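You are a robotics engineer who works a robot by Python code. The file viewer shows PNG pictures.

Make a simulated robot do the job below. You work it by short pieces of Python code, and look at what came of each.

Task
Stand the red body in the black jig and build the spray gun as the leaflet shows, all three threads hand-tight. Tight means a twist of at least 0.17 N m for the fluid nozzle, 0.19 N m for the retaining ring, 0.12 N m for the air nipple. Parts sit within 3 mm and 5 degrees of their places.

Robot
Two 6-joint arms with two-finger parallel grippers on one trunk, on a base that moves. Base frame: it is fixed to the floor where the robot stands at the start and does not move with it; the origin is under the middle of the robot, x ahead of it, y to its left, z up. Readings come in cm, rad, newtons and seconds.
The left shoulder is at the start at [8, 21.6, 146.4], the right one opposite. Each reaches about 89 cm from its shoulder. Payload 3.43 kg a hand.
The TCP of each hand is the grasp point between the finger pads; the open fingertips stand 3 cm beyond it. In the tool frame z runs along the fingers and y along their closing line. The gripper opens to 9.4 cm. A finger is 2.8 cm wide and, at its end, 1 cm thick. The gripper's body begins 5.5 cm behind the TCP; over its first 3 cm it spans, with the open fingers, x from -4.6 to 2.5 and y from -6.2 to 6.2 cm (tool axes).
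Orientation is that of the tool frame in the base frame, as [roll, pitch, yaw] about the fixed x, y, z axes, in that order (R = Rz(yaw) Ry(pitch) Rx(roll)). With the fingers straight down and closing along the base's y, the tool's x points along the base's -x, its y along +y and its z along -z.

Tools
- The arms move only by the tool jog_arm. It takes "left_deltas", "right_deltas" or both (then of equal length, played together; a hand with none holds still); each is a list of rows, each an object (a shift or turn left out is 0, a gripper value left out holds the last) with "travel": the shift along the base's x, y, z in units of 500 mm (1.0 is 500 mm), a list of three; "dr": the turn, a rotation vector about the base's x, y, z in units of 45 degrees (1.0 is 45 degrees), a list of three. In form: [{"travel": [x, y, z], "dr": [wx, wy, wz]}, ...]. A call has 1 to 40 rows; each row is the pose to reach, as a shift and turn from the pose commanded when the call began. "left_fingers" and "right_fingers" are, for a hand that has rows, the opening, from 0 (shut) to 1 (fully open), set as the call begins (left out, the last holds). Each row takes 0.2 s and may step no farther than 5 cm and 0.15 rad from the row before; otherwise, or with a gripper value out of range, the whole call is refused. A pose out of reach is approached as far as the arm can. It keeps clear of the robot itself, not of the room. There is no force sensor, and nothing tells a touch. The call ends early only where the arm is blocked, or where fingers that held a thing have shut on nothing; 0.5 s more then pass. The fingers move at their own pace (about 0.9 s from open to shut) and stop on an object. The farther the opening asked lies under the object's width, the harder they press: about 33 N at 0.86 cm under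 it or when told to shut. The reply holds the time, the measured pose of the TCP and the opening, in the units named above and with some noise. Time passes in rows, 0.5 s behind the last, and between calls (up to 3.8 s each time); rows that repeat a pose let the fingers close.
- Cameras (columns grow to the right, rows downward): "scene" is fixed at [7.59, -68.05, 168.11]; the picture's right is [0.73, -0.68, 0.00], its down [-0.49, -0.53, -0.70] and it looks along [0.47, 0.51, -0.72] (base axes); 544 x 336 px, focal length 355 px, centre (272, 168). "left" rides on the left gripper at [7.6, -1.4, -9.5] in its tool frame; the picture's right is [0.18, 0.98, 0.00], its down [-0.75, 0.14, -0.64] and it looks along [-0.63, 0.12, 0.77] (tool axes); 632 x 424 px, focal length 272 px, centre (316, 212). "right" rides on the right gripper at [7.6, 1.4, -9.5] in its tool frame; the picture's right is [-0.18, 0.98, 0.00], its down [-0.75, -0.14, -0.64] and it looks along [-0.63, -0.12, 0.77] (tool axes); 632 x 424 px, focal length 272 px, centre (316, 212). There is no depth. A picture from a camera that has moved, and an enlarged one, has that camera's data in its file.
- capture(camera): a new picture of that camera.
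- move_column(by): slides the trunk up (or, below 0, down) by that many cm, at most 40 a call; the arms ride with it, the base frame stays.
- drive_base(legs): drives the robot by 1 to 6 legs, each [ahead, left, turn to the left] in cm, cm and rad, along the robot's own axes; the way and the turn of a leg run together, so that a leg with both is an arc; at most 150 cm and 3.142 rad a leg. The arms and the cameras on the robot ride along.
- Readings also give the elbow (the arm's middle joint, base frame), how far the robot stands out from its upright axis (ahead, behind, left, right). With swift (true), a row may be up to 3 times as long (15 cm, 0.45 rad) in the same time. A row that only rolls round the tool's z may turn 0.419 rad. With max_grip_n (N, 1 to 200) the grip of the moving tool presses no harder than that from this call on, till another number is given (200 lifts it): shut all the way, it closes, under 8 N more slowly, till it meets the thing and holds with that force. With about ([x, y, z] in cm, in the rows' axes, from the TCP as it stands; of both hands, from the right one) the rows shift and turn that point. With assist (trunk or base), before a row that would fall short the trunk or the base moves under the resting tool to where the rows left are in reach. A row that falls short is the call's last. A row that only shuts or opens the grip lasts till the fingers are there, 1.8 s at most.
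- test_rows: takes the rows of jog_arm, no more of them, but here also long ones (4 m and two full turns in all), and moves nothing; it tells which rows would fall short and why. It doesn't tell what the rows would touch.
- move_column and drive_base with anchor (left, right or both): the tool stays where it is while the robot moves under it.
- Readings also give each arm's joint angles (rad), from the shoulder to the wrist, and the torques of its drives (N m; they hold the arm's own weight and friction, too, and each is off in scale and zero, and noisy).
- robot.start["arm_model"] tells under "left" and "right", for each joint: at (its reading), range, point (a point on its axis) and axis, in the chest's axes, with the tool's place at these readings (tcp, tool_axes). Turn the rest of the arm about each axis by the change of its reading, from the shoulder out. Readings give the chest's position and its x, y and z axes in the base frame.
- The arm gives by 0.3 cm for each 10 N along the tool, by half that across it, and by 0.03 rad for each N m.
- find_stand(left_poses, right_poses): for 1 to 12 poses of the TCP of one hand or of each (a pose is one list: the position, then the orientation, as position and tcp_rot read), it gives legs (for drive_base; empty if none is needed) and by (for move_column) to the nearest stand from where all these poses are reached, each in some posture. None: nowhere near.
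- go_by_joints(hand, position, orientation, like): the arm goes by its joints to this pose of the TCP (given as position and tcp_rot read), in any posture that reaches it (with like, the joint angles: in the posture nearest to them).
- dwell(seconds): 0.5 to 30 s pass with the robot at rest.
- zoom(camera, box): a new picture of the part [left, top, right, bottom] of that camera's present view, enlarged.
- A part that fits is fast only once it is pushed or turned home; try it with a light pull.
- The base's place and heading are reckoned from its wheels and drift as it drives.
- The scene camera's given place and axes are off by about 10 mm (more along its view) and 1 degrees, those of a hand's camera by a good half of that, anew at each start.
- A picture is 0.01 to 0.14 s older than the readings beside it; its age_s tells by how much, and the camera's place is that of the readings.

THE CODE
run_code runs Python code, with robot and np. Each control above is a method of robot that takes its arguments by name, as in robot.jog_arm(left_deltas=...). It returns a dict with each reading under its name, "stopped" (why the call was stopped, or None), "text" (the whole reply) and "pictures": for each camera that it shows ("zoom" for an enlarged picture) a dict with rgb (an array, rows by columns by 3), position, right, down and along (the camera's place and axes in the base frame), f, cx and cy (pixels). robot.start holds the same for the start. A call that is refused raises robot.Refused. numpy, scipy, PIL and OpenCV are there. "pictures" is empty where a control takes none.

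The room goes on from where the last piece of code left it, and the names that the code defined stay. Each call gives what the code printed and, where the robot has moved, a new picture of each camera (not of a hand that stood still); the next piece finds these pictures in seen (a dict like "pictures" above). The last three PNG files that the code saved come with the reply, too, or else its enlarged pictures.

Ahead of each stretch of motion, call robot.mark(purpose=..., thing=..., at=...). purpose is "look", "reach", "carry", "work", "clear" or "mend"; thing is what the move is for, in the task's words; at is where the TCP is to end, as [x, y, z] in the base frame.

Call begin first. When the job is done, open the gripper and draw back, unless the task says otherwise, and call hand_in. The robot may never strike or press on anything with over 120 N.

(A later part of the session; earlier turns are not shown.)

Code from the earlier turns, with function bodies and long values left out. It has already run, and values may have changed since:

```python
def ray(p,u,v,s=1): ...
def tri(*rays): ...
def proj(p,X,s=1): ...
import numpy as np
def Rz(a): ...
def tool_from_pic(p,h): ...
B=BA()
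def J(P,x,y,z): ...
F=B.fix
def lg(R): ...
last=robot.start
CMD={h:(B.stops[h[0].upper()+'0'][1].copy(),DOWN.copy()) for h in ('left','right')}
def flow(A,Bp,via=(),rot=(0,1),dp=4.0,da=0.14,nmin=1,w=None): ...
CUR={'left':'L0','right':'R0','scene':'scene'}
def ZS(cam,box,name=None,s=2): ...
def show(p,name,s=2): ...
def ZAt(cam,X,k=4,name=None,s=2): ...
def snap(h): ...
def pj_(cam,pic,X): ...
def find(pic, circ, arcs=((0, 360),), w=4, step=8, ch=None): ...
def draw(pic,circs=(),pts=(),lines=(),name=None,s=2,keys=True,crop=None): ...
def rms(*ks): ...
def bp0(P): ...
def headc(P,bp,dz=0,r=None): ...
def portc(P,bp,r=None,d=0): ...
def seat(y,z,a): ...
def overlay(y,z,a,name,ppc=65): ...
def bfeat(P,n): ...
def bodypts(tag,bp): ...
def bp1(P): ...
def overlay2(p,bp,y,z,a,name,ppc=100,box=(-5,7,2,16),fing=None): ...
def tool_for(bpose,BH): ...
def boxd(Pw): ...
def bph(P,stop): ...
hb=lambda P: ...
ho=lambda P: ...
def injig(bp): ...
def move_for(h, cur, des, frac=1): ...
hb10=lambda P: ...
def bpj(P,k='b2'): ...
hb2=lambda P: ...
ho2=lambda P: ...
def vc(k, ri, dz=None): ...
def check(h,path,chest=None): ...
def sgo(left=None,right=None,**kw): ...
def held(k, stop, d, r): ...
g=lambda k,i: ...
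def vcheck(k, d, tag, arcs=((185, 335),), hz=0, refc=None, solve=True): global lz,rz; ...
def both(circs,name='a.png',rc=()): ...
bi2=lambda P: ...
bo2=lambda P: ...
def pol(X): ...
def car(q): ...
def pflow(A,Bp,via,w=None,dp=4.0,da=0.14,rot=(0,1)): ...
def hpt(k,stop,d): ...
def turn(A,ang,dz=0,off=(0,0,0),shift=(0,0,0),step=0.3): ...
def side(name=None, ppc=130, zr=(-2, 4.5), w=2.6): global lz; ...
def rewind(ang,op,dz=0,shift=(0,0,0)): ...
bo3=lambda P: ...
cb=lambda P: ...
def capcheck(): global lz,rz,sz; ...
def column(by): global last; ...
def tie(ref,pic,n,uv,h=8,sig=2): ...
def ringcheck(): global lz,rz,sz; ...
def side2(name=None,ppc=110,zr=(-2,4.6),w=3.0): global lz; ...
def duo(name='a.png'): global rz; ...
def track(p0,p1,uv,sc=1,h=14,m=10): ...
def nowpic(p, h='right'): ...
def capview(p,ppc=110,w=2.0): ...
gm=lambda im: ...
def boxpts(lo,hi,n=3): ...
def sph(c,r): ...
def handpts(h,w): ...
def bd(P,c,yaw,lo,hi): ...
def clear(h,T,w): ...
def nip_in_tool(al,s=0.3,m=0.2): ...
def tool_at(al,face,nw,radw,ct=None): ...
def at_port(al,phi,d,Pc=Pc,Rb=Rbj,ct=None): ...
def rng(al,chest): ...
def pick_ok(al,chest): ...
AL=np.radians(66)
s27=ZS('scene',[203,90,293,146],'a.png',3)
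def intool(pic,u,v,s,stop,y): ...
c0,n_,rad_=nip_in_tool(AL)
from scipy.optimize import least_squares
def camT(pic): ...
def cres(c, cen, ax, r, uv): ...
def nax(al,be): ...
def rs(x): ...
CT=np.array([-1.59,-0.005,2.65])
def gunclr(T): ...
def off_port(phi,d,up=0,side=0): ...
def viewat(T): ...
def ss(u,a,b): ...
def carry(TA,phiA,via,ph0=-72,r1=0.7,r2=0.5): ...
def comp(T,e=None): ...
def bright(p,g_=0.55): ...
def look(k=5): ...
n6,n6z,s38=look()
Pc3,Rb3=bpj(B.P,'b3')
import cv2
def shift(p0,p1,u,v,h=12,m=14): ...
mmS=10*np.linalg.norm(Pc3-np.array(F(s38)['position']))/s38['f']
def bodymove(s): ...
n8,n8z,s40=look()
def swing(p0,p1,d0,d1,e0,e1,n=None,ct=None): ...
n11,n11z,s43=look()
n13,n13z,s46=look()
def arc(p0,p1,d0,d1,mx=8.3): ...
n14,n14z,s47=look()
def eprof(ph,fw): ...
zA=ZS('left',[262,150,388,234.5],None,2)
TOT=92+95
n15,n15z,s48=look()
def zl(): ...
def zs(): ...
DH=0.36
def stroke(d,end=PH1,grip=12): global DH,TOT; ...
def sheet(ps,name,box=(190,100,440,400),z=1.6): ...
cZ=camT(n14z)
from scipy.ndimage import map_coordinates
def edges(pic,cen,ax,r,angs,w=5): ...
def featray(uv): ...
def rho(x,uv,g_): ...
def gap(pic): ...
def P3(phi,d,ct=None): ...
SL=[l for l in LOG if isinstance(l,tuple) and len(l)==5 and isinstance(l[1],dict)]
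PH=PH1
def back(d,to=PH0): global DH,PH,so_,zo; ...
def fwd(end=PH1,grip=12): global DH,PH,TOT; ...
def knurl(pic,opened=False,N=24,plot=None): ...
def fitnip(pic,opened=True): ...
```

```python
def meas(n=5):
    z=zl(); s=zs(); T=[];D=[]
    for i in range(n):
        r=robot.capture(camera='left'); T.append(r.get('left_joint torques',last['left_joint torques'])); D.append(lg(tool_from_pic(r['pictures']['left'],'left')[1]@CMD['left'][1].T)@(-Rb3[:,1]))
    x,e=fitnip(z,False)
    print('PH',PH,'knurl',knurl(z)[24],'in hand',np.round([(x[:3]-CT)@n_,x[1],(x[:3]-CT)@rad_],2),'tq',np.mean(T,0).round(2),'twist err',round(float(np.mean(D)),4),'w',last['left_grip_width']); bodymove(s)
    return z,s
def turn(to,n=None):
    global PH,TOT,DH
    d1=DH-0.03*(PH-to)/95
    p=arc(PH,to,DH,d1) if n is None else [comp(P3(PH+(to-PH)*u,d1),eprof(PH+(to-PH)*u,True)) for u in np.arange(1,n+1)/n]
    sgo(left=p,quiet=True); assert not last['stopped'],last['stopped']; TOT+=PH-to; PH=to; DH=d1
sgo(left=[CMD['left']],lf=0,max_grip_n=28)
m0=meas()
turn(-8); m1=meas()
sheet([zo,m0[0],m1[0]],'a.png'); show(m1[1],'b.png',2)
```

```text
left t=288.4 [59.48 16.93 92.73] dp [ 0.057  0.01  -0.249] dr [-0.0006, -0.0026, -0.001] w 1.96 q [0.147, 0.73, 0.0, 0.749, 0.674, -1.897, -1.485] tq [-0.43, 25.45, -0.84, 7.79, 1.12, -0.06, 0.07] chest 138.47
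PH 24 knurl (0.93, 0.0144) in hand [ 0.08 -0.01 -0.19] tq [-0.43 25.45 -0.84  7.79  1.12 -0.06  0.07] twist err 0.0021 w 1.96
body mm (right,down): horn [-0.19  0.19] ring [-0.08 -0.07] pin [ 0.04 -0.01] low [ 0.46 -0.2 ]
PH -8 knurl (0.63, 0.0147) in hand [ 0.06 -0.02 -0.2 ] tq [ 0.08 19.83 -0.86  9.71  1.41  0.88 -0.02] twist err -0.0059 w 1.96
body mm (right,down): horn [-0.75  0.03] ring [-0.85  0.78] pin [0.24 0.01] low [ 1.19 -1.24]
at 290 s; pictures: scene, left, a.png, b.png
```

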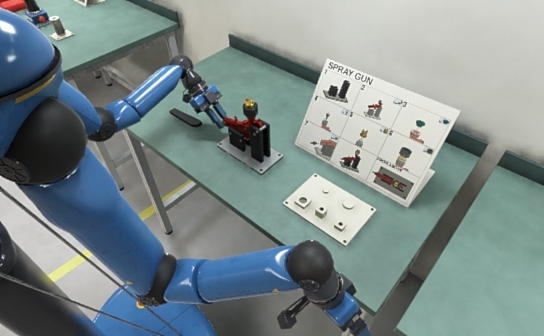

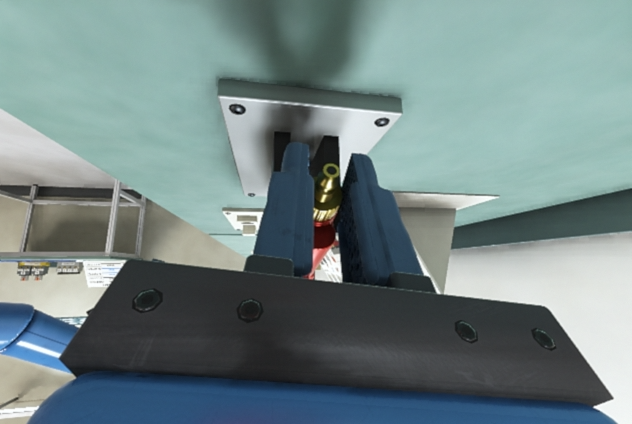

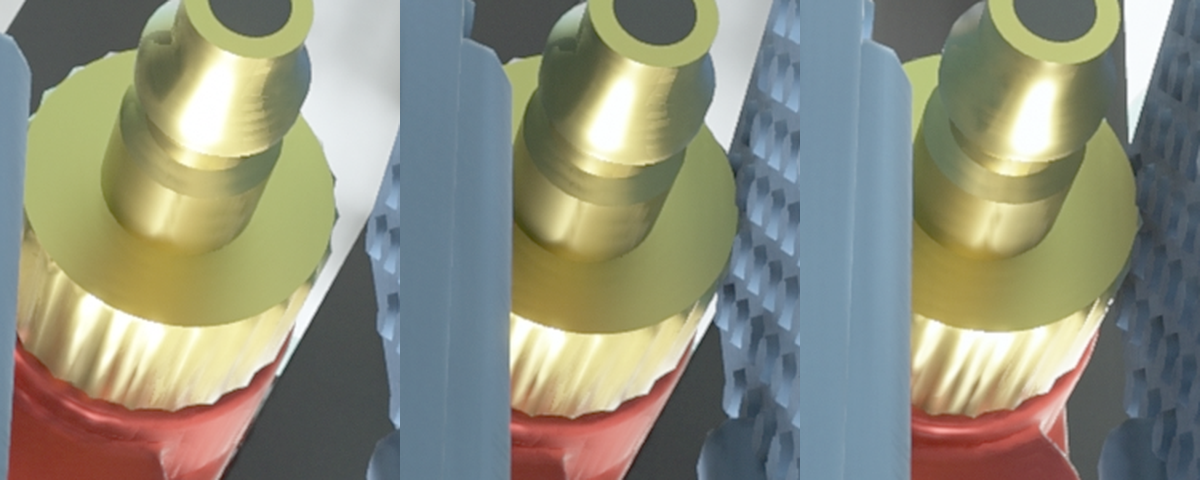

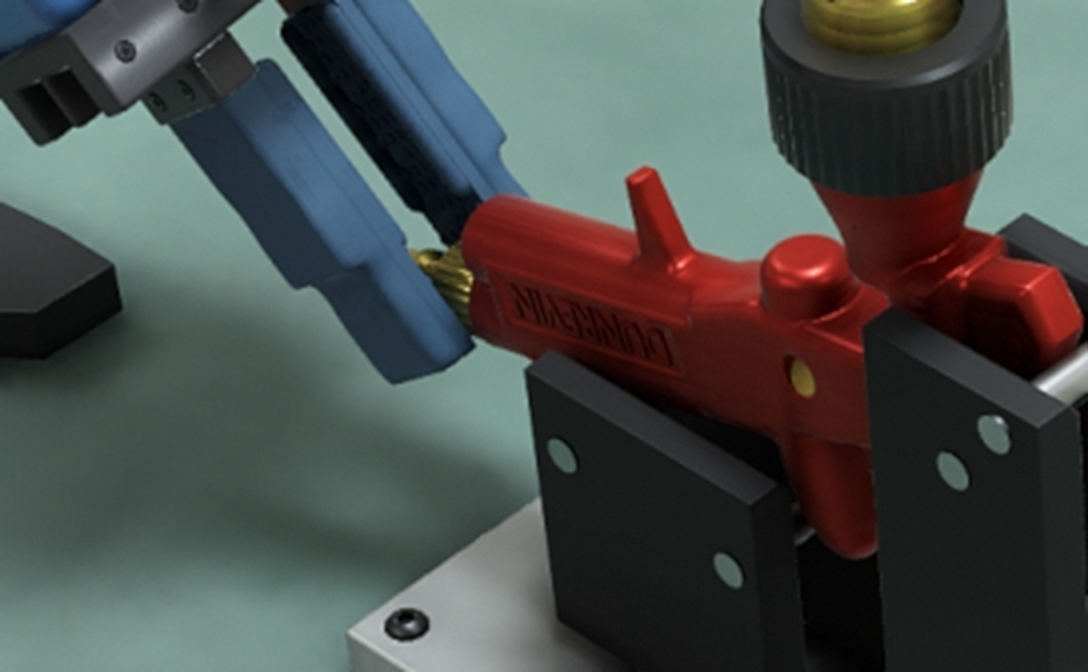

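```python
MS=[m1]; k0=knurl(m1[0])[24][0]
while PH>-64:
    turn(PH-7,2); m=meas(3); MS.append(m); sl=(knurl(m[0])[24][0]-k0+12)%15-12
    mv=np.linalg.norm((shift(s38,m[1],980,172)-shift(s38,m[1],993,434))*mmS)
    if sl<-2.5 or not mv<3.5: break
print(PH,TOT,sl,mv)
sheet([m[0] for m in MS],'a.png'); show(MS[-1][1],'b.png',2)
```

```text
PH -15 knurl (-0.1, 0.0125) in hand [ 0.05 -0.02 -0.18] tq [ 0.74 18.87 -0.73  9.96  0.84  1.24 -0.05] twist err -0.0037 w 1.96
body mm (right,down): horn [-0.86  0.3 ] ring [-0.81  0.52] pin [ 0.31 -0.04] low [ 1.35 -1.37]
PH -22 knurl (7.26, 0.0122) in hand [ 0.05 -0.03 -0.07] tq [ 0.81 18.31 -0.78  9.99  0.79  1.42  0.01] twist err -0.005 w 1.96
body mm (right,down): horn [-0.9   0.45] ring [-0.9   0.39] pin [0.3  0.07] low [ 1.43 -1.26]
-22 1088 -8.370000000000001 0.9824456614013061
at 292 s; pictures: scene, left, a.png, b.png
```

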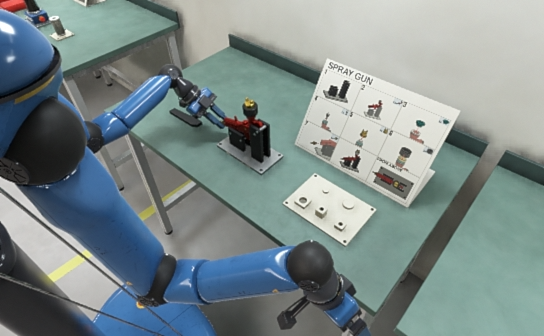

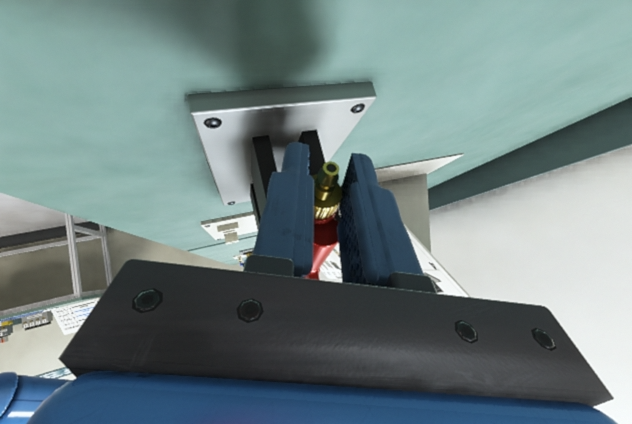

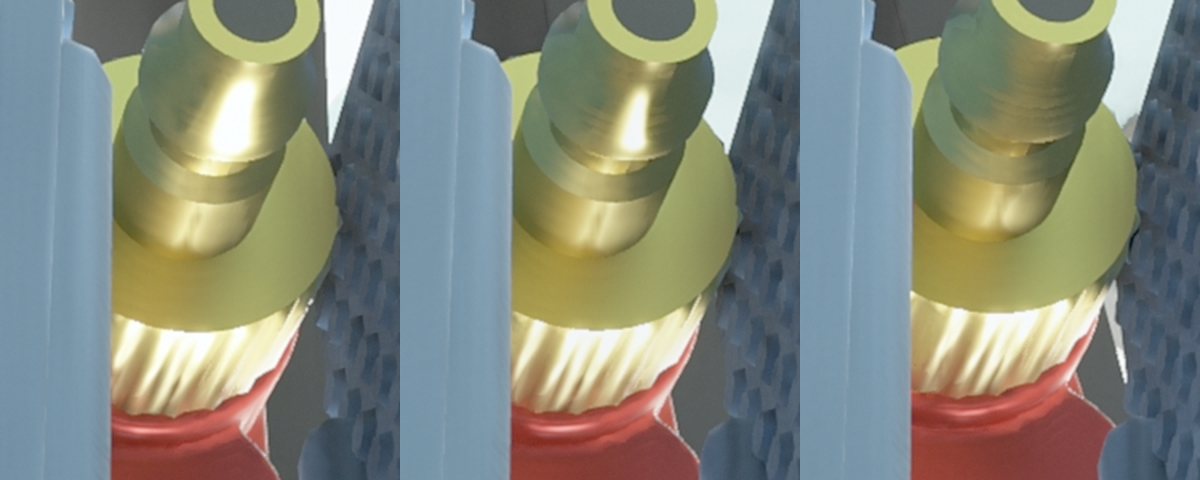

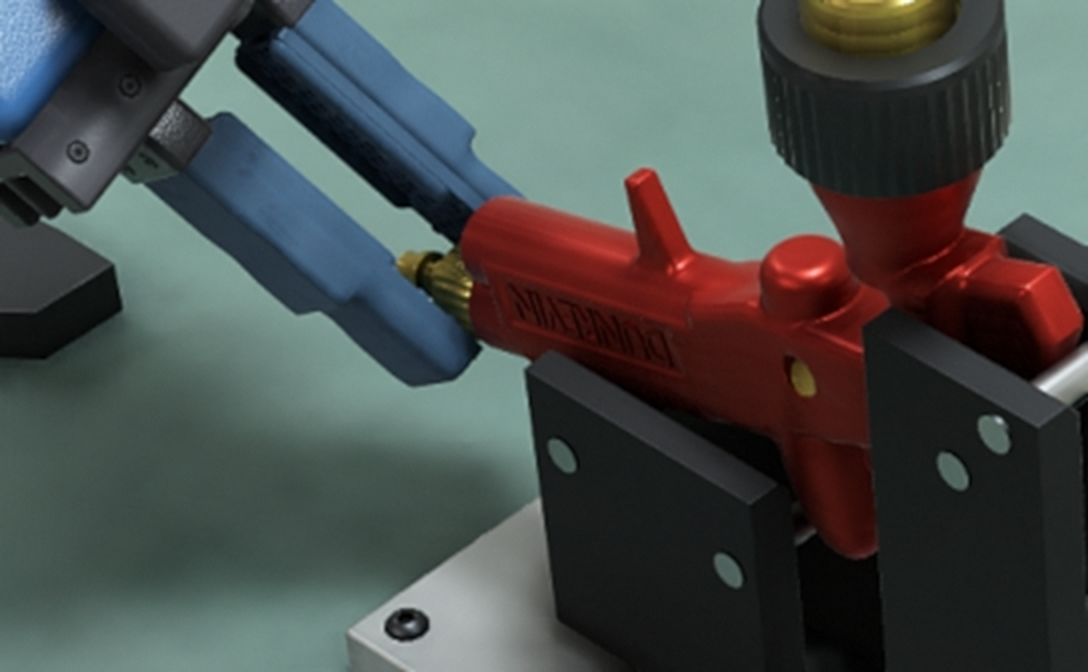

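```python
sgo(left=[CMD['left']],lf=0,max_grip_n=200)
MS.append(meas(3))
for i in range(2):
    turn(PH-5,2); MS.append(meas(3))
sheet([m[0] for m in MS[-4:]],'a.png'); show(MS[-1][1],'b.png',2)
```

```text
left t=292.1 [58.19 16.75 92.79] dp [ 0.016  0.028 -0.225] dr [0.0024, 0.0034, -0.0016] w 1.95 q [0.162, 0.197, 0.0, 1.616, 0.677, -1.443, -1.613] tq [0.64, 17.95, -0.84, 8.84, 0.61, 1.15, -0.04] chest 138.42
PH -22 knurl (7.14, 0.0115) in hand [ 0.05 -0.02 -0.07] tq [ 0.64 17.95 -0.84  8.84  0.61  1.15 -0.04] twist err -0.0064 w 1.95
body mm (right,down): horn [-0.89  0.44] ring [-0.9   0.38] pin [0.3  0.08] low [ 1.45 -1.2 ]
PH -27 knurl (3.67, 0.0124) in hand [ 0.06 -0.02 -0.01] tq [ 0.72 15.76 -0.8   9.15  0.63  1.19 -0.03] twist err -0.0026 w 1.94
body mm (right,down): horn [-0.94  0.57] ring [-0.95  0.31] pin [0.29 0.15] low [ 1.56 -1.2 ]
PH -32 knurl (2.64, 0.0137) in hand [ 0.07 -0.02 -0.  ] tq [ 1.39 15.64 -0.73  9.45  0.28  1.42  0.02] twist err -0.0098 w 1.94
body mm (right,down): horn [-0.95  0.62] ring [-0.98  0.27] pin [0.29 0.18] low [ 1.57 -1.12]
at 293 s; pictures: scene, left, a.png, b.png
```

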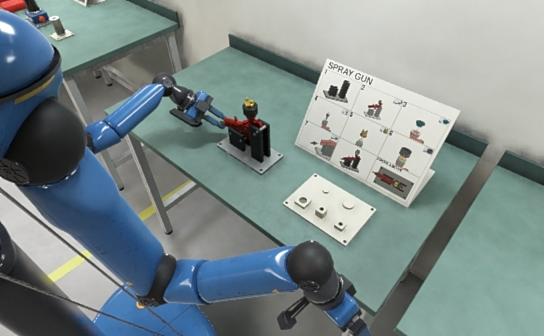

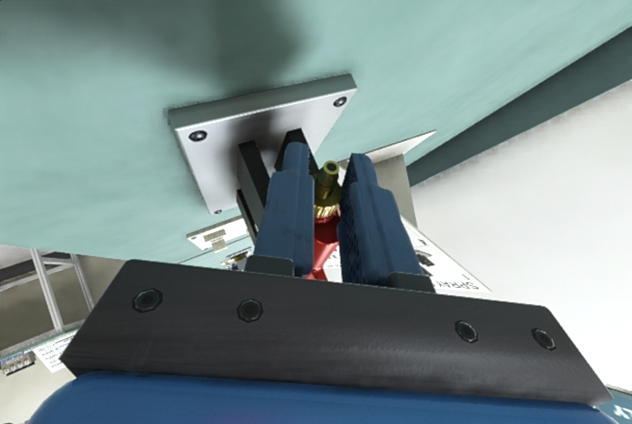

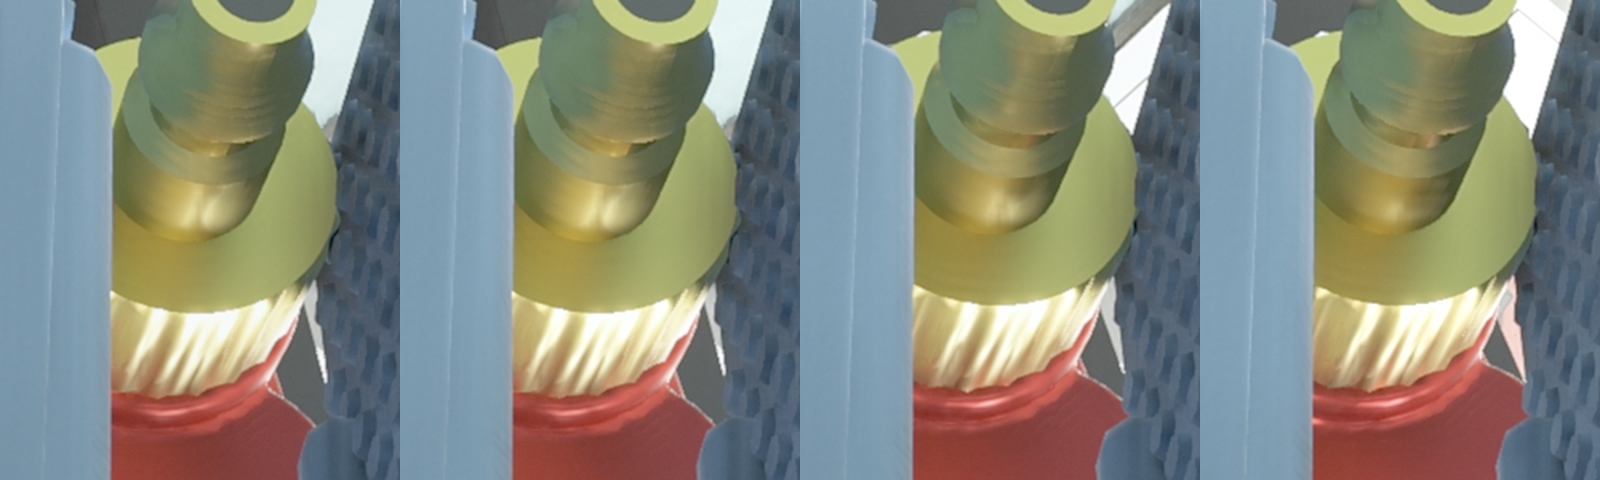

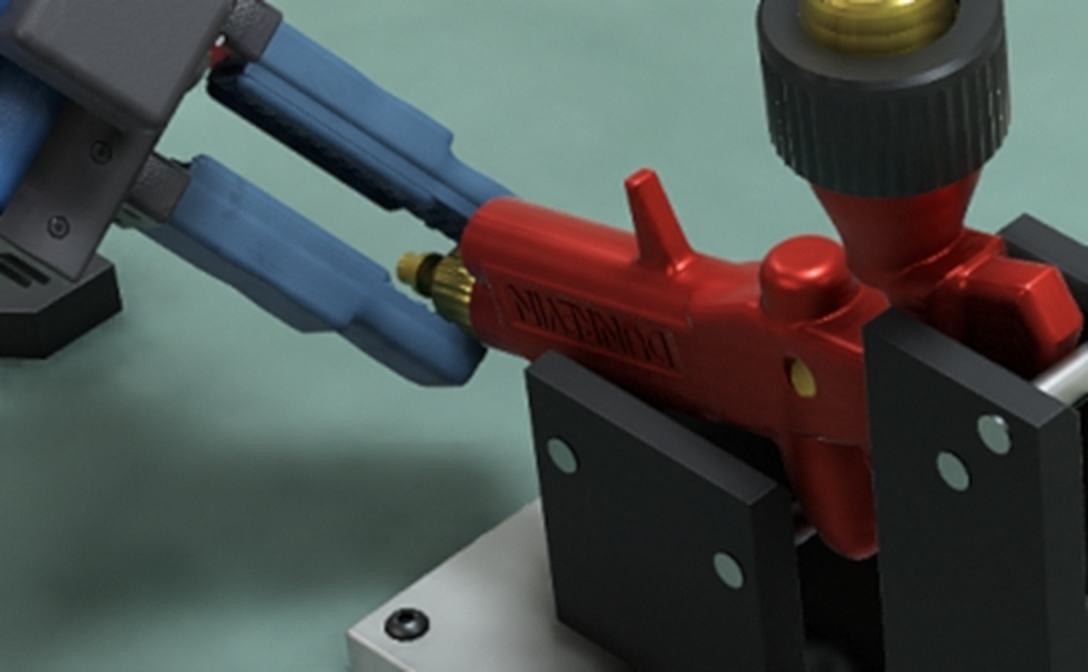

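```python
kp=knurl(MS[-1][0])[24][0]
for i in range(3):
    turn(PH-5,2); MS.append(meas(3)); k=knurl(MS[-1][0])[24][0]; sl=(k-kp+11)%15-11; kp=k; print('advance',5+sl)
    if sl<-3.5: break
sheet([m[0] for m in MS[-4:]],'a.png'); show(MS[-1][1],'b.png',2)
```

```text
PH -37 knurl (1.54, 0.0125) in hand [ 0.07 -0.02 -0.02] tq [ 0.5  13.94 -0.8   9.46  0.49  1.36 -0.1 ] twist err -0.0065 w 1.94
body mm (right,down): horn [-0.96  0.62] ring [-0.99  0.26] pin [0.29 0.18] low [ 1.56 -1.11]
advance 3.9000000000000004
PH -42 knurl (-1.52, 0.0118) in hand [ 0.05 -0.02 -0.05] tq [ 0.79 12.62 -0.76  8.61  0.48  1.14  0.01] twist err -0.0104 w 1.98
body mm (right,down): horn [-0.96  0.63] ring [-0.99  0.25] pin [0.3 0.2] low [ 1.57 -1.12]
advance 1.9399999999999995
PH -47 knurl (-6.35, 0.013) in hand [ 0.06 -0.02 -0.08] tq [ 1.77 13.02 -0.9   9.58  0.27  1.67 -0.05] twist err -0.0083 w 1.98
body mm (right,down): horn [-0.96  0.62] ring [-0.99  0.26] pin [0.3 0.2] low [ 1.56 -1.15]
advance 0.16999999999999993
at 295 s; pictures: scene, left, a.png, b.png
```

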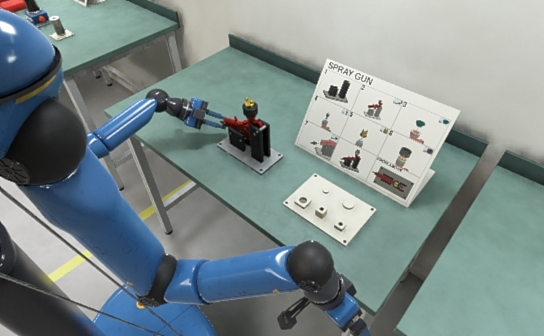

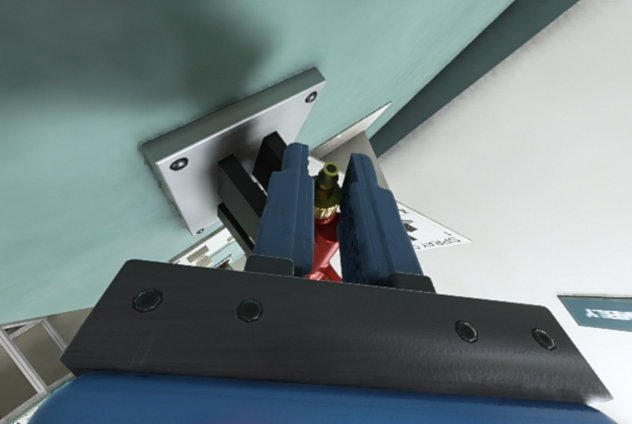

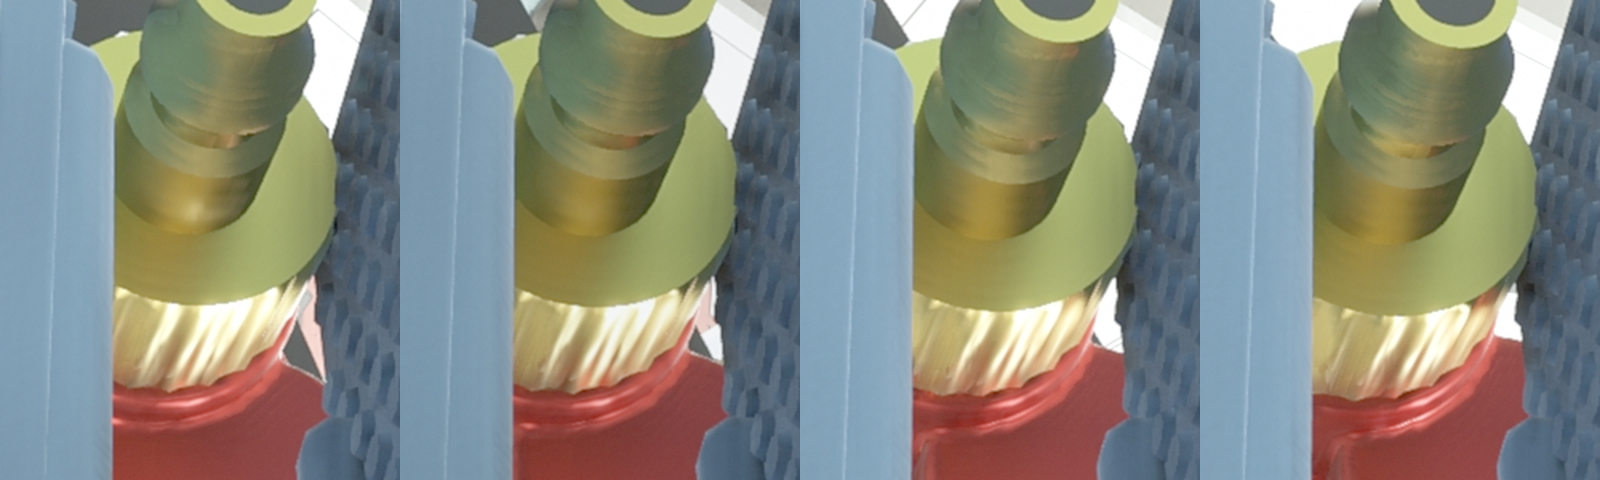

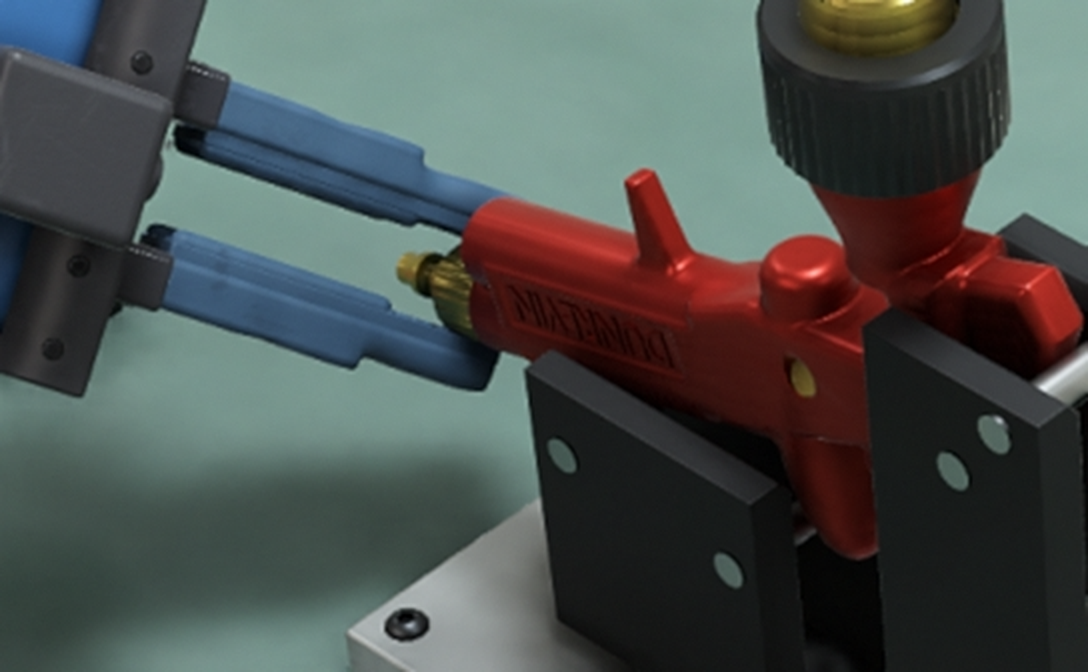

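```python
Te=(CMD['left'][0]-CMD['left'][1][:,2]*15+np.array([0,0,2.0]),CMD['left'][1])
robot.mark(purpose='clear',thing='air nipple',at=Te[0].round(1).tolist())
pe=[CMD['left']]+flow(CMD['left'],Te,dp=3.5)
print(check('left',pe),clear('left',CMD['left'],5.0))
sgo(left=pe,lf=5.0)
n20=snap('left'); s50=zs(); bodymove(s50)
s51=ZS('scene',[203,90,293,146],'a.png',2)
n20z=ZAt('left',Pc3+np.array([0,-3,2]),3,None,2); show(bright(n20z,0.7),'b.png',2)
s52=ZS('scene',[0,0,544,336],'c.png',2)
```

```text
(np.float64(0.34907075808964594), np.float64(1.5609744184532125e-06), array([ 0.46 , -0.208,  0.   ,  2.217,  0.859, -1.381, -1.873])) {'table': np.float64(2.8714206765635026), 'rest': np.float64(4.0188050973711755), 'plate': np.float64(1.9811430579918952), 'cheek': np.float64(2.4607936497651517)}
left t=298.4 [ 46.67  23.41 102.01] dp [-0.01  -0.181 -0.134] dr [0.0039, 0.0004, 0.0037] w 4.96 q [0.454, -0.213, 0.0, 2.218, 0.85, -1.374, -1.871] tq [-0.14, 5.89, -0.72, 8.08, 0.94, 0.86, 0.02] chest 138.43
L44 est-cmd [-0.075 -0.055 -0.225] [0.0031, 0.0012, 0.0033] | [[-0.07, -0.01, -0.31], [-0.01, -0.18, -0.13], [-0.21, 0.1, -0.24]]
body mm (right,down): horn [-0.93  0.61] ring [-0.95  0.31] pin [0.3  0.17] low [ 1.55 -1.12]
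at 298 s; pictures: scene, left, a.png, b.png, c.png
```

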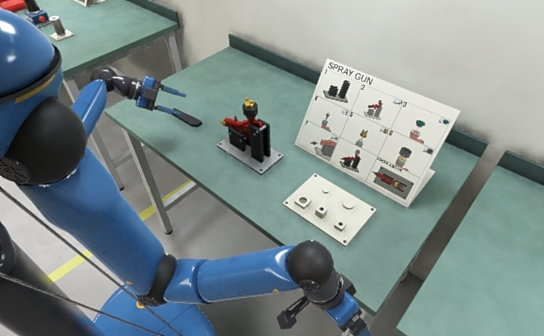

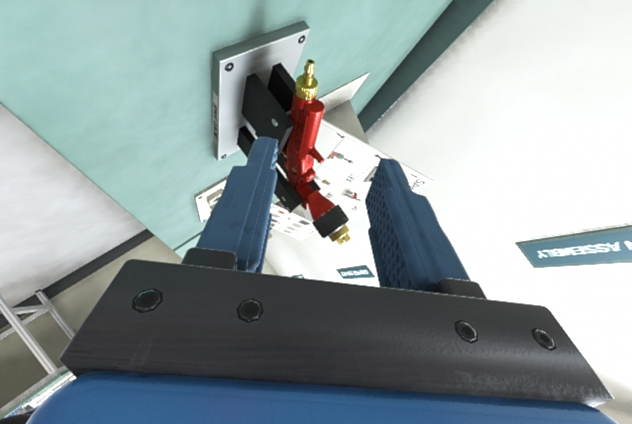

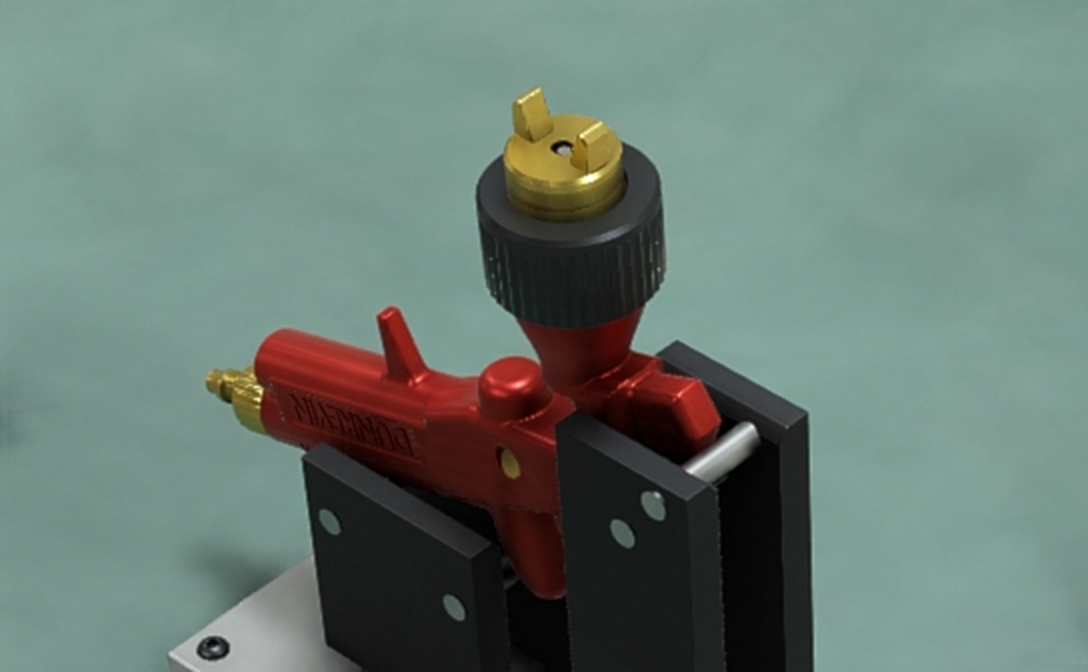

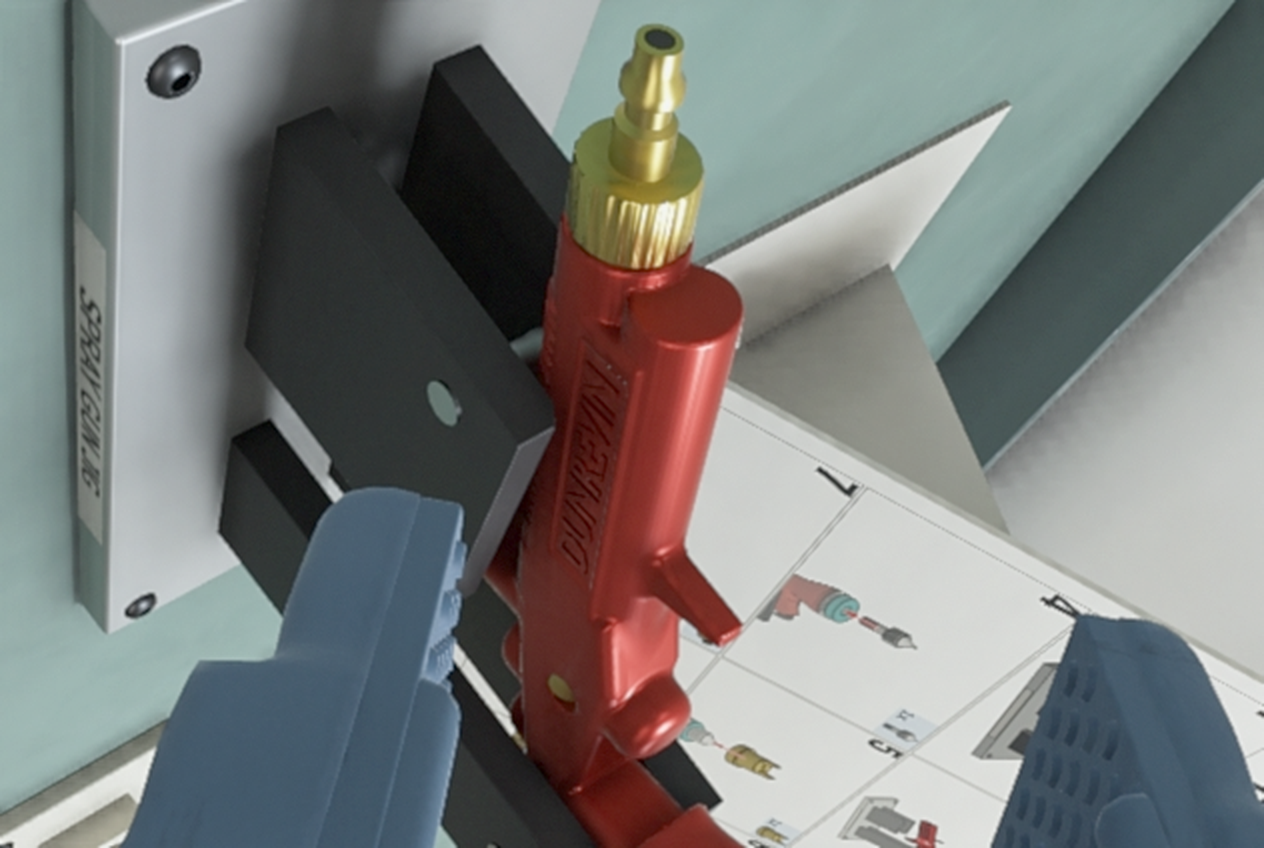

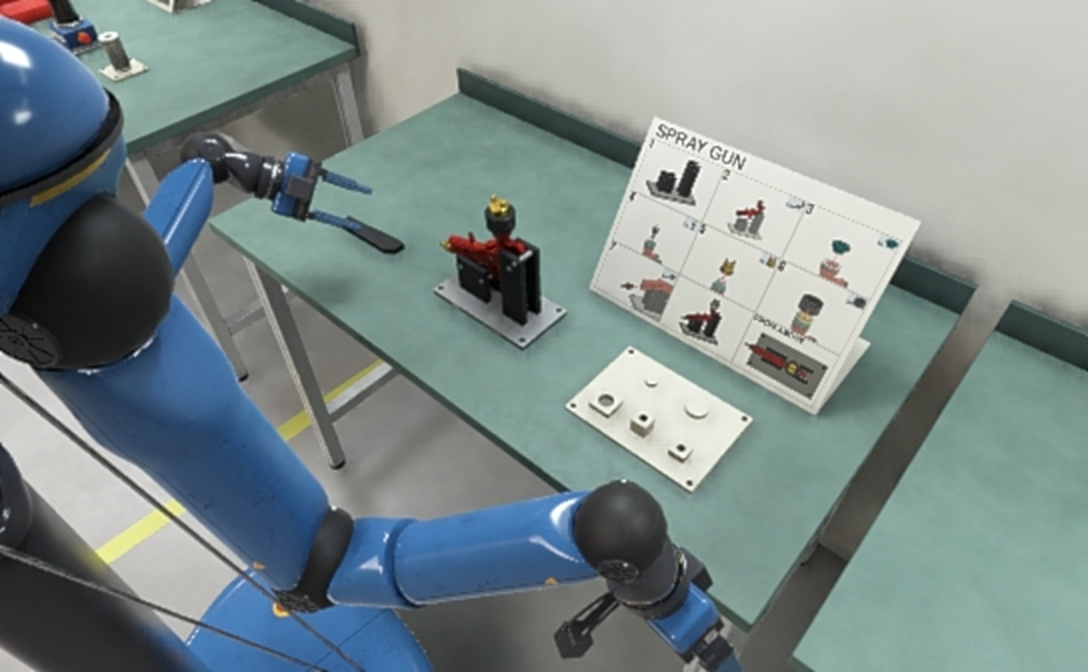

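```python
hz=ZAt('left',J(B.P,0,-1.97,18),8,None,2); sz=ZAt('scene',J(B.P,0,-1.97,16.5),8,None,2)
print([k for k in B.P.keys() if not(k[0] in 'LR' and k[1:].isdigit())][:120])
Rj=Rz(B.P['jig'][3])
ax=[J(B.P,0,-1.97,z) for z in(16,17.23,18,19,20,21)]
draw(bright(hz,0.7),pts=ax,name='a.png'); draw(sz,pts=ax+[B.X(k) for k in('pin2N','pin3N','tNoRT')],name='b.png')
draw(bright(n20z,0.7),pts=[B.X(k) for k in('scrNL','sNoLB','sNiLB','sFiLB','sFoLB','sNoLT','pin0N')]+[Pc3+Rb3[:,1]*3.2],name='c.png')
print('cap top vs earlier',shift(s27,s51,570,146,14),shift(s27,s51,653,505,10),10*np.linalg.norm(ax[4]-np.array(F(s51)['position']))/s51['f'])
```

```text
['scene_t', 'scene_r', 'left_t', 'left_r', 'right_t', 'right_r', 'n_L0', 'n_R0', 'scr', 'tip', 'jig', 'jscr', 'jpl', 'js', 'jt', 'pins', 'p_niptop', 'p_nb1', 'p_nzb1', 'p_nzb2', 'p_nzb3', 'p_nzb4', 'n_L1', 'p_hole', 'p_rivet', 'p_label1', 'p_label2', 'b0', 'bg', 'p_label3', 'p_label4', 'n_L2', 'n_L3', 'n_L4', 'n_L5', 'b1', 'n_L6', 'n_L7', 'n_L8', 'n_L9', 'bh', 'bore', 'n_L10', 'n_L11', 'n_L12', 'n_L13', 'table', 'b2', 'n_R1', 'p_tscr', 'p_nzb5', 'p_caph', 'p_nztip', 'p_bb1', 'p_bb2', 'p_bb3', 'baf', 'n_R2', 'n_R3', 'ring', 'n_R4', 'n_L14', 'hbaf', 'gbaf', 'n_R5', 'n_L15', 'n_R6', 'n_L16', 'noz', 'n_R7', 'baf2', 'n_R8', 'n_R9', 'n_L17', 'hnoz', 'gnoz', 'n_R10', 'n_L18', 'n_R11', 'n_L19', 'n_R12', 'cap', 'n_R13', 'n_R14', 'n_L20', 'p_tip3', 'baf3', 'n_R15', 'n_L21', 'hcap', 'gcap', 'n_R16', 'n_L22', 'n_R17', 'n_R18', 'n_L23', 'n_R19', 'n_R20', 'n_L24', 'hring', 'gring', 'cap2', 'p_capc', 'p_leafc', 'n_R21', 'n_L25', 'n_R22', 'n_L26', 'n_R23', 'n_R24', 'nip', 'n_L27', 'n_L28', 'n_L29', 'n_L30', 'n_L31', 'n_L32', 'n_L33', 'b3', 'n_L34']
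cap top vs earlier [-3.882  2.545] [ 0.004 -0.007] 0.4996405488513523
at 298 s; pictures: a.png, b.png, c.png
```

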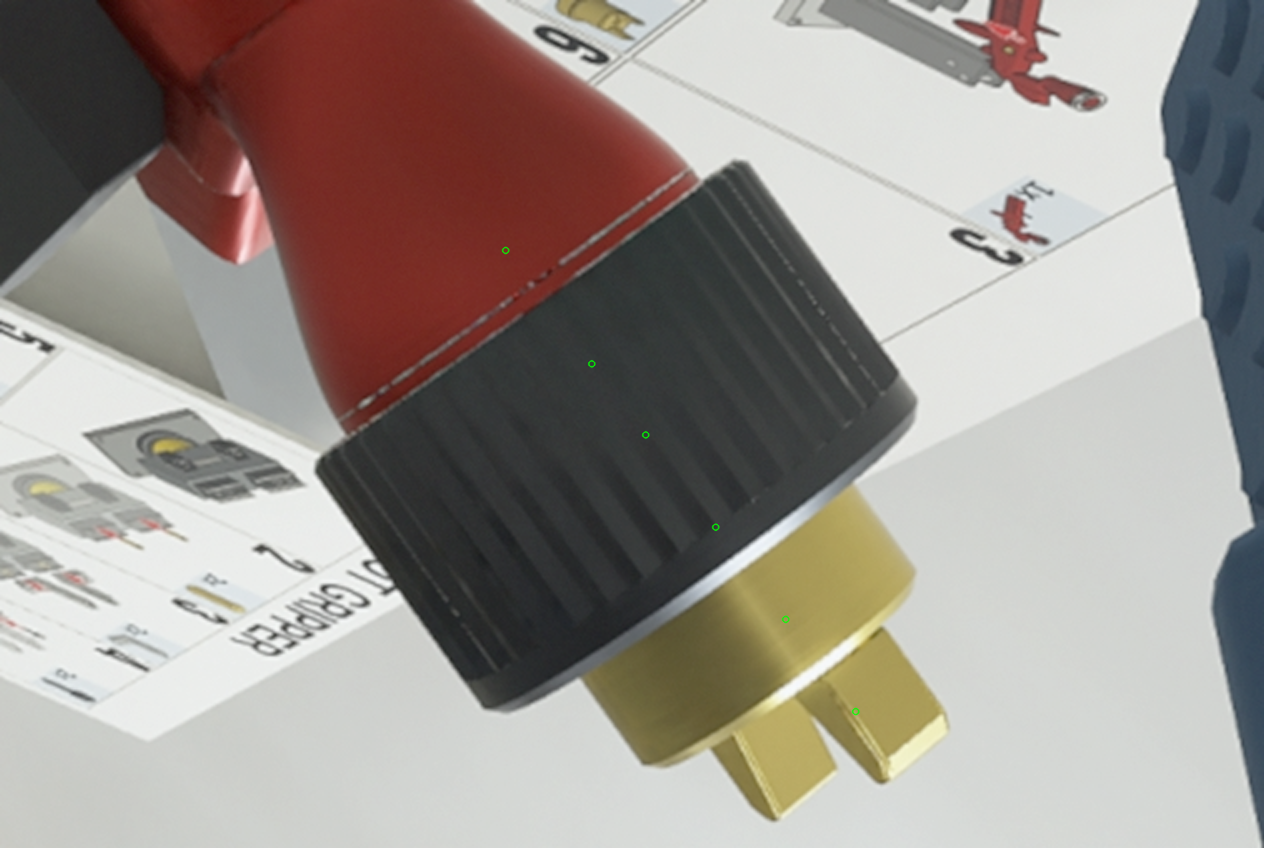

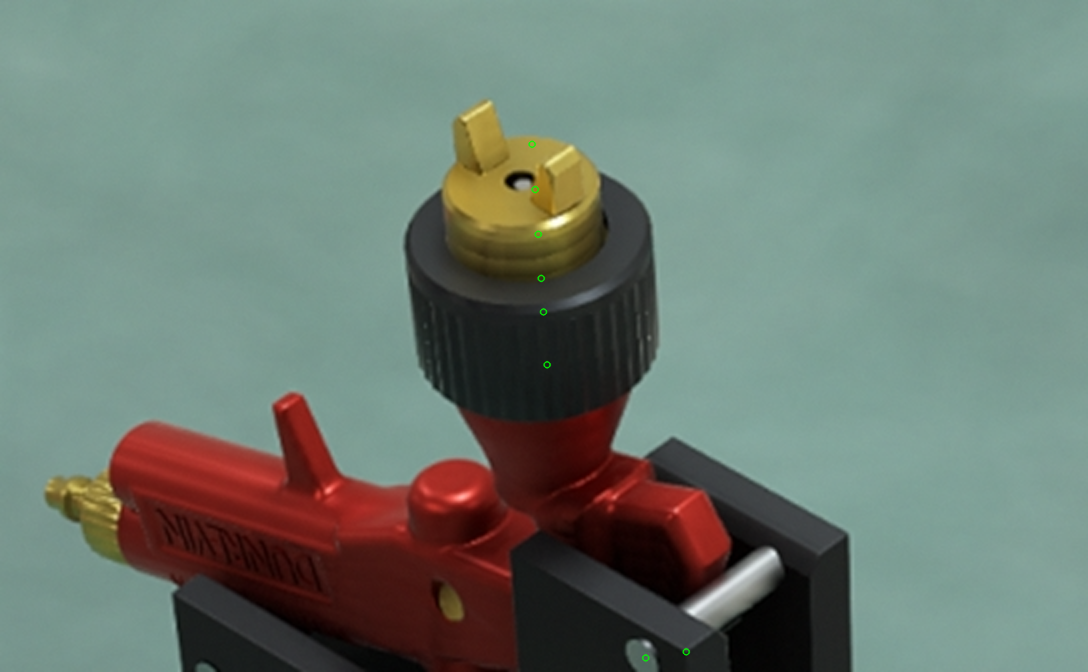

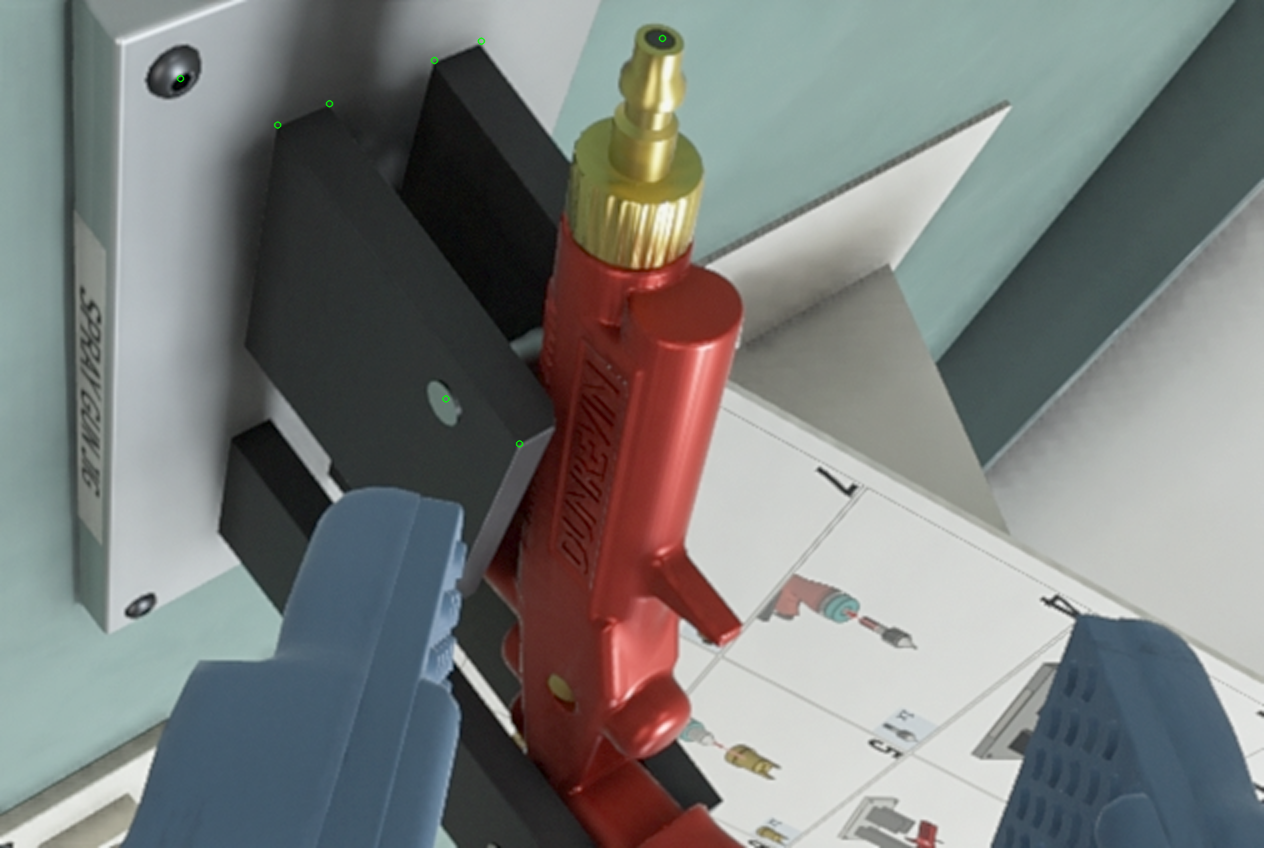

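```python
for k,(u,v) in dict(scrNL=(181,80),sNoLB=(278,128),sNiLB=(329,107),sFiLB=(435,64),sFoLB=(480,45),sNoLT=(520,445),pin0N=(445,402)).items(): B.add(n20z,2,k,u,v,1.5)
B.solve(iters=4)
def inj(X): return (Rj.T@(X-B.P['jig'][:3])).round(2)
X,e=tri(ray(F(hz),780,669,2),ray(F(sz),521,181,2)); print('cap top',inj(X),e)
X2,e=tri(ray(F(hz),700,556,2),ray(F(sz),529,234,2)); print('ring top',inj(X2),e)
X3,e=tri(ray(F(n20z),659,38,2),ray(F(sz),59,490,2)); print('nipple tip',inj(X3),e)
print('earlier cap',inj(B.P['cap2'][:3]),inj(B.P['p_capc']),inj(B.P['p_tip3']))
for nm,(u,v) in dict(ringbot=(530,312),ringtop=(700,556),captop=(780,669)).items():
    o,d=ray(F(hz),u,v,2); o=Rj.T@(o-B.P['jig'][:3]); d=Rj.T@d; print(nm,(o+d*(-1.97-o[1])/d[1]).round(2))
h1,_=tri(ray(F(hz),916,753,2),ray(F(sz),474,111,2)); h2,_=tri(ray(F(hz),805,796,2),ray(F(sz),556,156,2)); dd=inj(h1)-inj(h2); print('horns',inj(h1),inj(h2),np.degrees(np.arctan2(dd[0],dd[1])))
print(B.P['js'],B.P['jt'])
```

```text
cost 508.9 nobs 546 it 3
cap top [-0.3  -1.93 20.28] [0.031005524589519988, 0.031005524589523083]
ring top [-0.23 -1.98 19.1 ] [0.025842899602696805, 0.025842899602724595]
nipple tip [ 0.05 13.5   4.93] [0.05208664363448687, 0.052086643634459674]
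earlier cap [ 0.06 -1.88 20.3 ] [ 0.06 -1.88 19.63] [-0.17 -1.94 20.22]
ringbot [-0.14 -1.97 16.51]
ringtop [-0.26 -1.97 19.07]
captop [-0.3  -1.97 20.26]
horns [-0.31 -0.84 21.38] [-0.37 -2.98 21.4 ] 1.6060029892822487
[2.275 1.176 7.207 0.67  6.937] [ 2.269  1.198 -3.001 -7.527 13.431]
at 298 s; pictures: none, as the robot has not moved
```

```python
print(B.P['gring'],B.P['ring'])
ex=Rj[:,0]; Hc=J(B.P,-0.19,-1.97,17.7)
def Rpush(az,pit):
    z=Rz(B.P['jig'][3]+np.radians(az))@np.array([np.cos(np.radians(pit)),0,-np.sin(np.radians(pit))]); x=np.cross([0,0,1],z); x/=np.linalg.norm(x); return np.c_[x,np.cross(z,x),z]
def lead(R,w):
    u=R.T@ex; r=0.4; h=np.hypot(u[1],u[2]); return np.array([0 if abs(u[0])<0.02 else np.sign(u[0])*1.3,w/2+0.68+r*u[1]/h,2.98-r+r*u[2]/h])
RR=2.3
for R in (CMD['left'][1],Rpush(0,25),Rpush(0,35),Rpush(-20,30)):
    T=(Hc-ex*(RR+0.5)-R@lead(R,5.0),R); p=flow(CMD['left'],T,via=[T[0]-ex*3.5+Rj[:,1]*3],dp=3.8,da=0.12)
    print(np.degrees(np.linalg.norm(lg(R@CMD['left'][1].T))).round(),R.T@ex,lead(R,5.0),T[0],len(p),check('left',p))
```

```text
[2.676 1.919] [ 66.394 -33.805  88.525   1.496   2.274  -0.09 ]
0.0 [0.294 0.681 0.671] [1.3   3.465 2.861] [ 52.842   0.72  103.576] 8 (np.float64(0.3022660202082976), np.float64(2.8182073965163014e-06), array([-0.361, -0.037,  0.   ,  2.1  ,  0.214, -1.037, -1.176]))
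39.0 [0.    0.423 0.906] [0.    3.349 2.943] [ 53.401   0.924 102.158] 9 (np.float64(0.2824846243720107), np.float64(5.465318613934239e-06), array([-0.701,  0.023,  0.   ,  1.933, -0.81 , -1.138, -0.738]))
36.0 [0.    0.574 0.819] [0.    3.409 2.908] [ 53.147   0.896 102.825] 8 (np.float64(0.26788028796156604), np.float64(6.013179016699283e-06), array([-0.67 ,  0.085,  0.   ,  1.984, -0.636, -1.332, -0.881]))
30.0 [0.342 0.47  0.814] [1.3   3.38  2.926] [ 53.046   1.109 102.486] 8 (np.float64(0.29243864842604284), np.float64(6.163104903944392e-06), array([-0.531, -0.041,  0.   ,  2.068, -0.298, -1.019, -1.262]))
at 298 s; pictures: none, as the robot has not moved
```

```python
RR=2.27; Rp_=Rpush(0,30); LD=lead(Rp_,4.96)
Tn=(Hc-ex*(RR+0.4)-Rp_@LD-np.array([0.05,0.1,-0.2]),Rp_)
p=flow(CMD['left'],Tn,via=[Tn[0]-ex*3.5+Rj[:,1]*3],dp=3.8,da=0.12)
HP=handpts('left',5.0)
print([round(float(np.hypot(*((T[0]+HP@T[1].T)[:,:2]-Hc[:2]).T).min()-RR),1) for T in p],[round(float(gunclr(T)[1]),1) for T in p])
robot.mark(purpose='mend',thing='red body',at=(Tn[0]+ex*0.6).round(1).tolist())
sgo(left=p)
n21=snap('left'); t,R=B.tool(B.P,CUR['left']); print('lead in jig',inj(t+R@LD),'gap',(Hc-(t+R@LD))@ex-RR)
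hz1=ZAt('left',Hc-ex*1.5,4,None,2); draw(bright(hz1),[(J(B.P,-0.14,-1.97,16.5),Rj,RR),(J(B.P,-0.25,-1.97,19.1),Rj,RR)],[t+R@(LD+[x,0,0]) for x in(-1.3,0,1.3)],name='a.png')
def lean(name='b.png'):
    s=ZS('scene',[203,90,293,146],name,2); ref=shift(s27,s,330,521,10); dx=(proj(F(s),Hc+ex*0.1)-proj(F(s),Hc))[0]
    o={k:round(float((shift(s27,s,u,v,h)-ref)@dx/(dx@dx)),2) for k,(u,v,h) in dict(cap=(570,146,14),lug=(700,410,12),low=(540,585,10),nip=(222,383,9)).items()}
    print('mm along jig x, against the upright seat',o); return o
lean()
```

```text
[18.2, 14.7, 11.2, 7.9, 4.8, 2.3, 1.0, 0.3] [11.2, 9.3, 8.1, 8.0, 8.1, 8.8, 9.3, 9.4]
left t=300.5 [ 53.34   0.98 102.45] dp [-0.009  0.156 -0.253] dr [0.001, -0.0003, -0.0025] w 4.96 q [-0.682, 0.049, 0.0, 1.965, -0.712, -1.23, -0.822] tq [-0.6, 13.01, -0.82, 7.98, -0.85, 0.84, 0.07] chest 138.43
L45 est-cmd [ 0.029  0.168 -0.315] [0.0003, 0.001, -0.0025] | [[0.12, 0.13, -0.41], [-0.01, 0.16, -0.25], [-0.07, 0.26, -0.26]]
lead in jig [-2.87 -1.91 17.58] gap 0.41170342809498583
mm along jig x, against the upright seat {'cap': -6.3, 'lug': -3.38, 'low': -1.9, 'nip': -5.44}
at 300 s; pictures: scene, left, a.png, b.png
```

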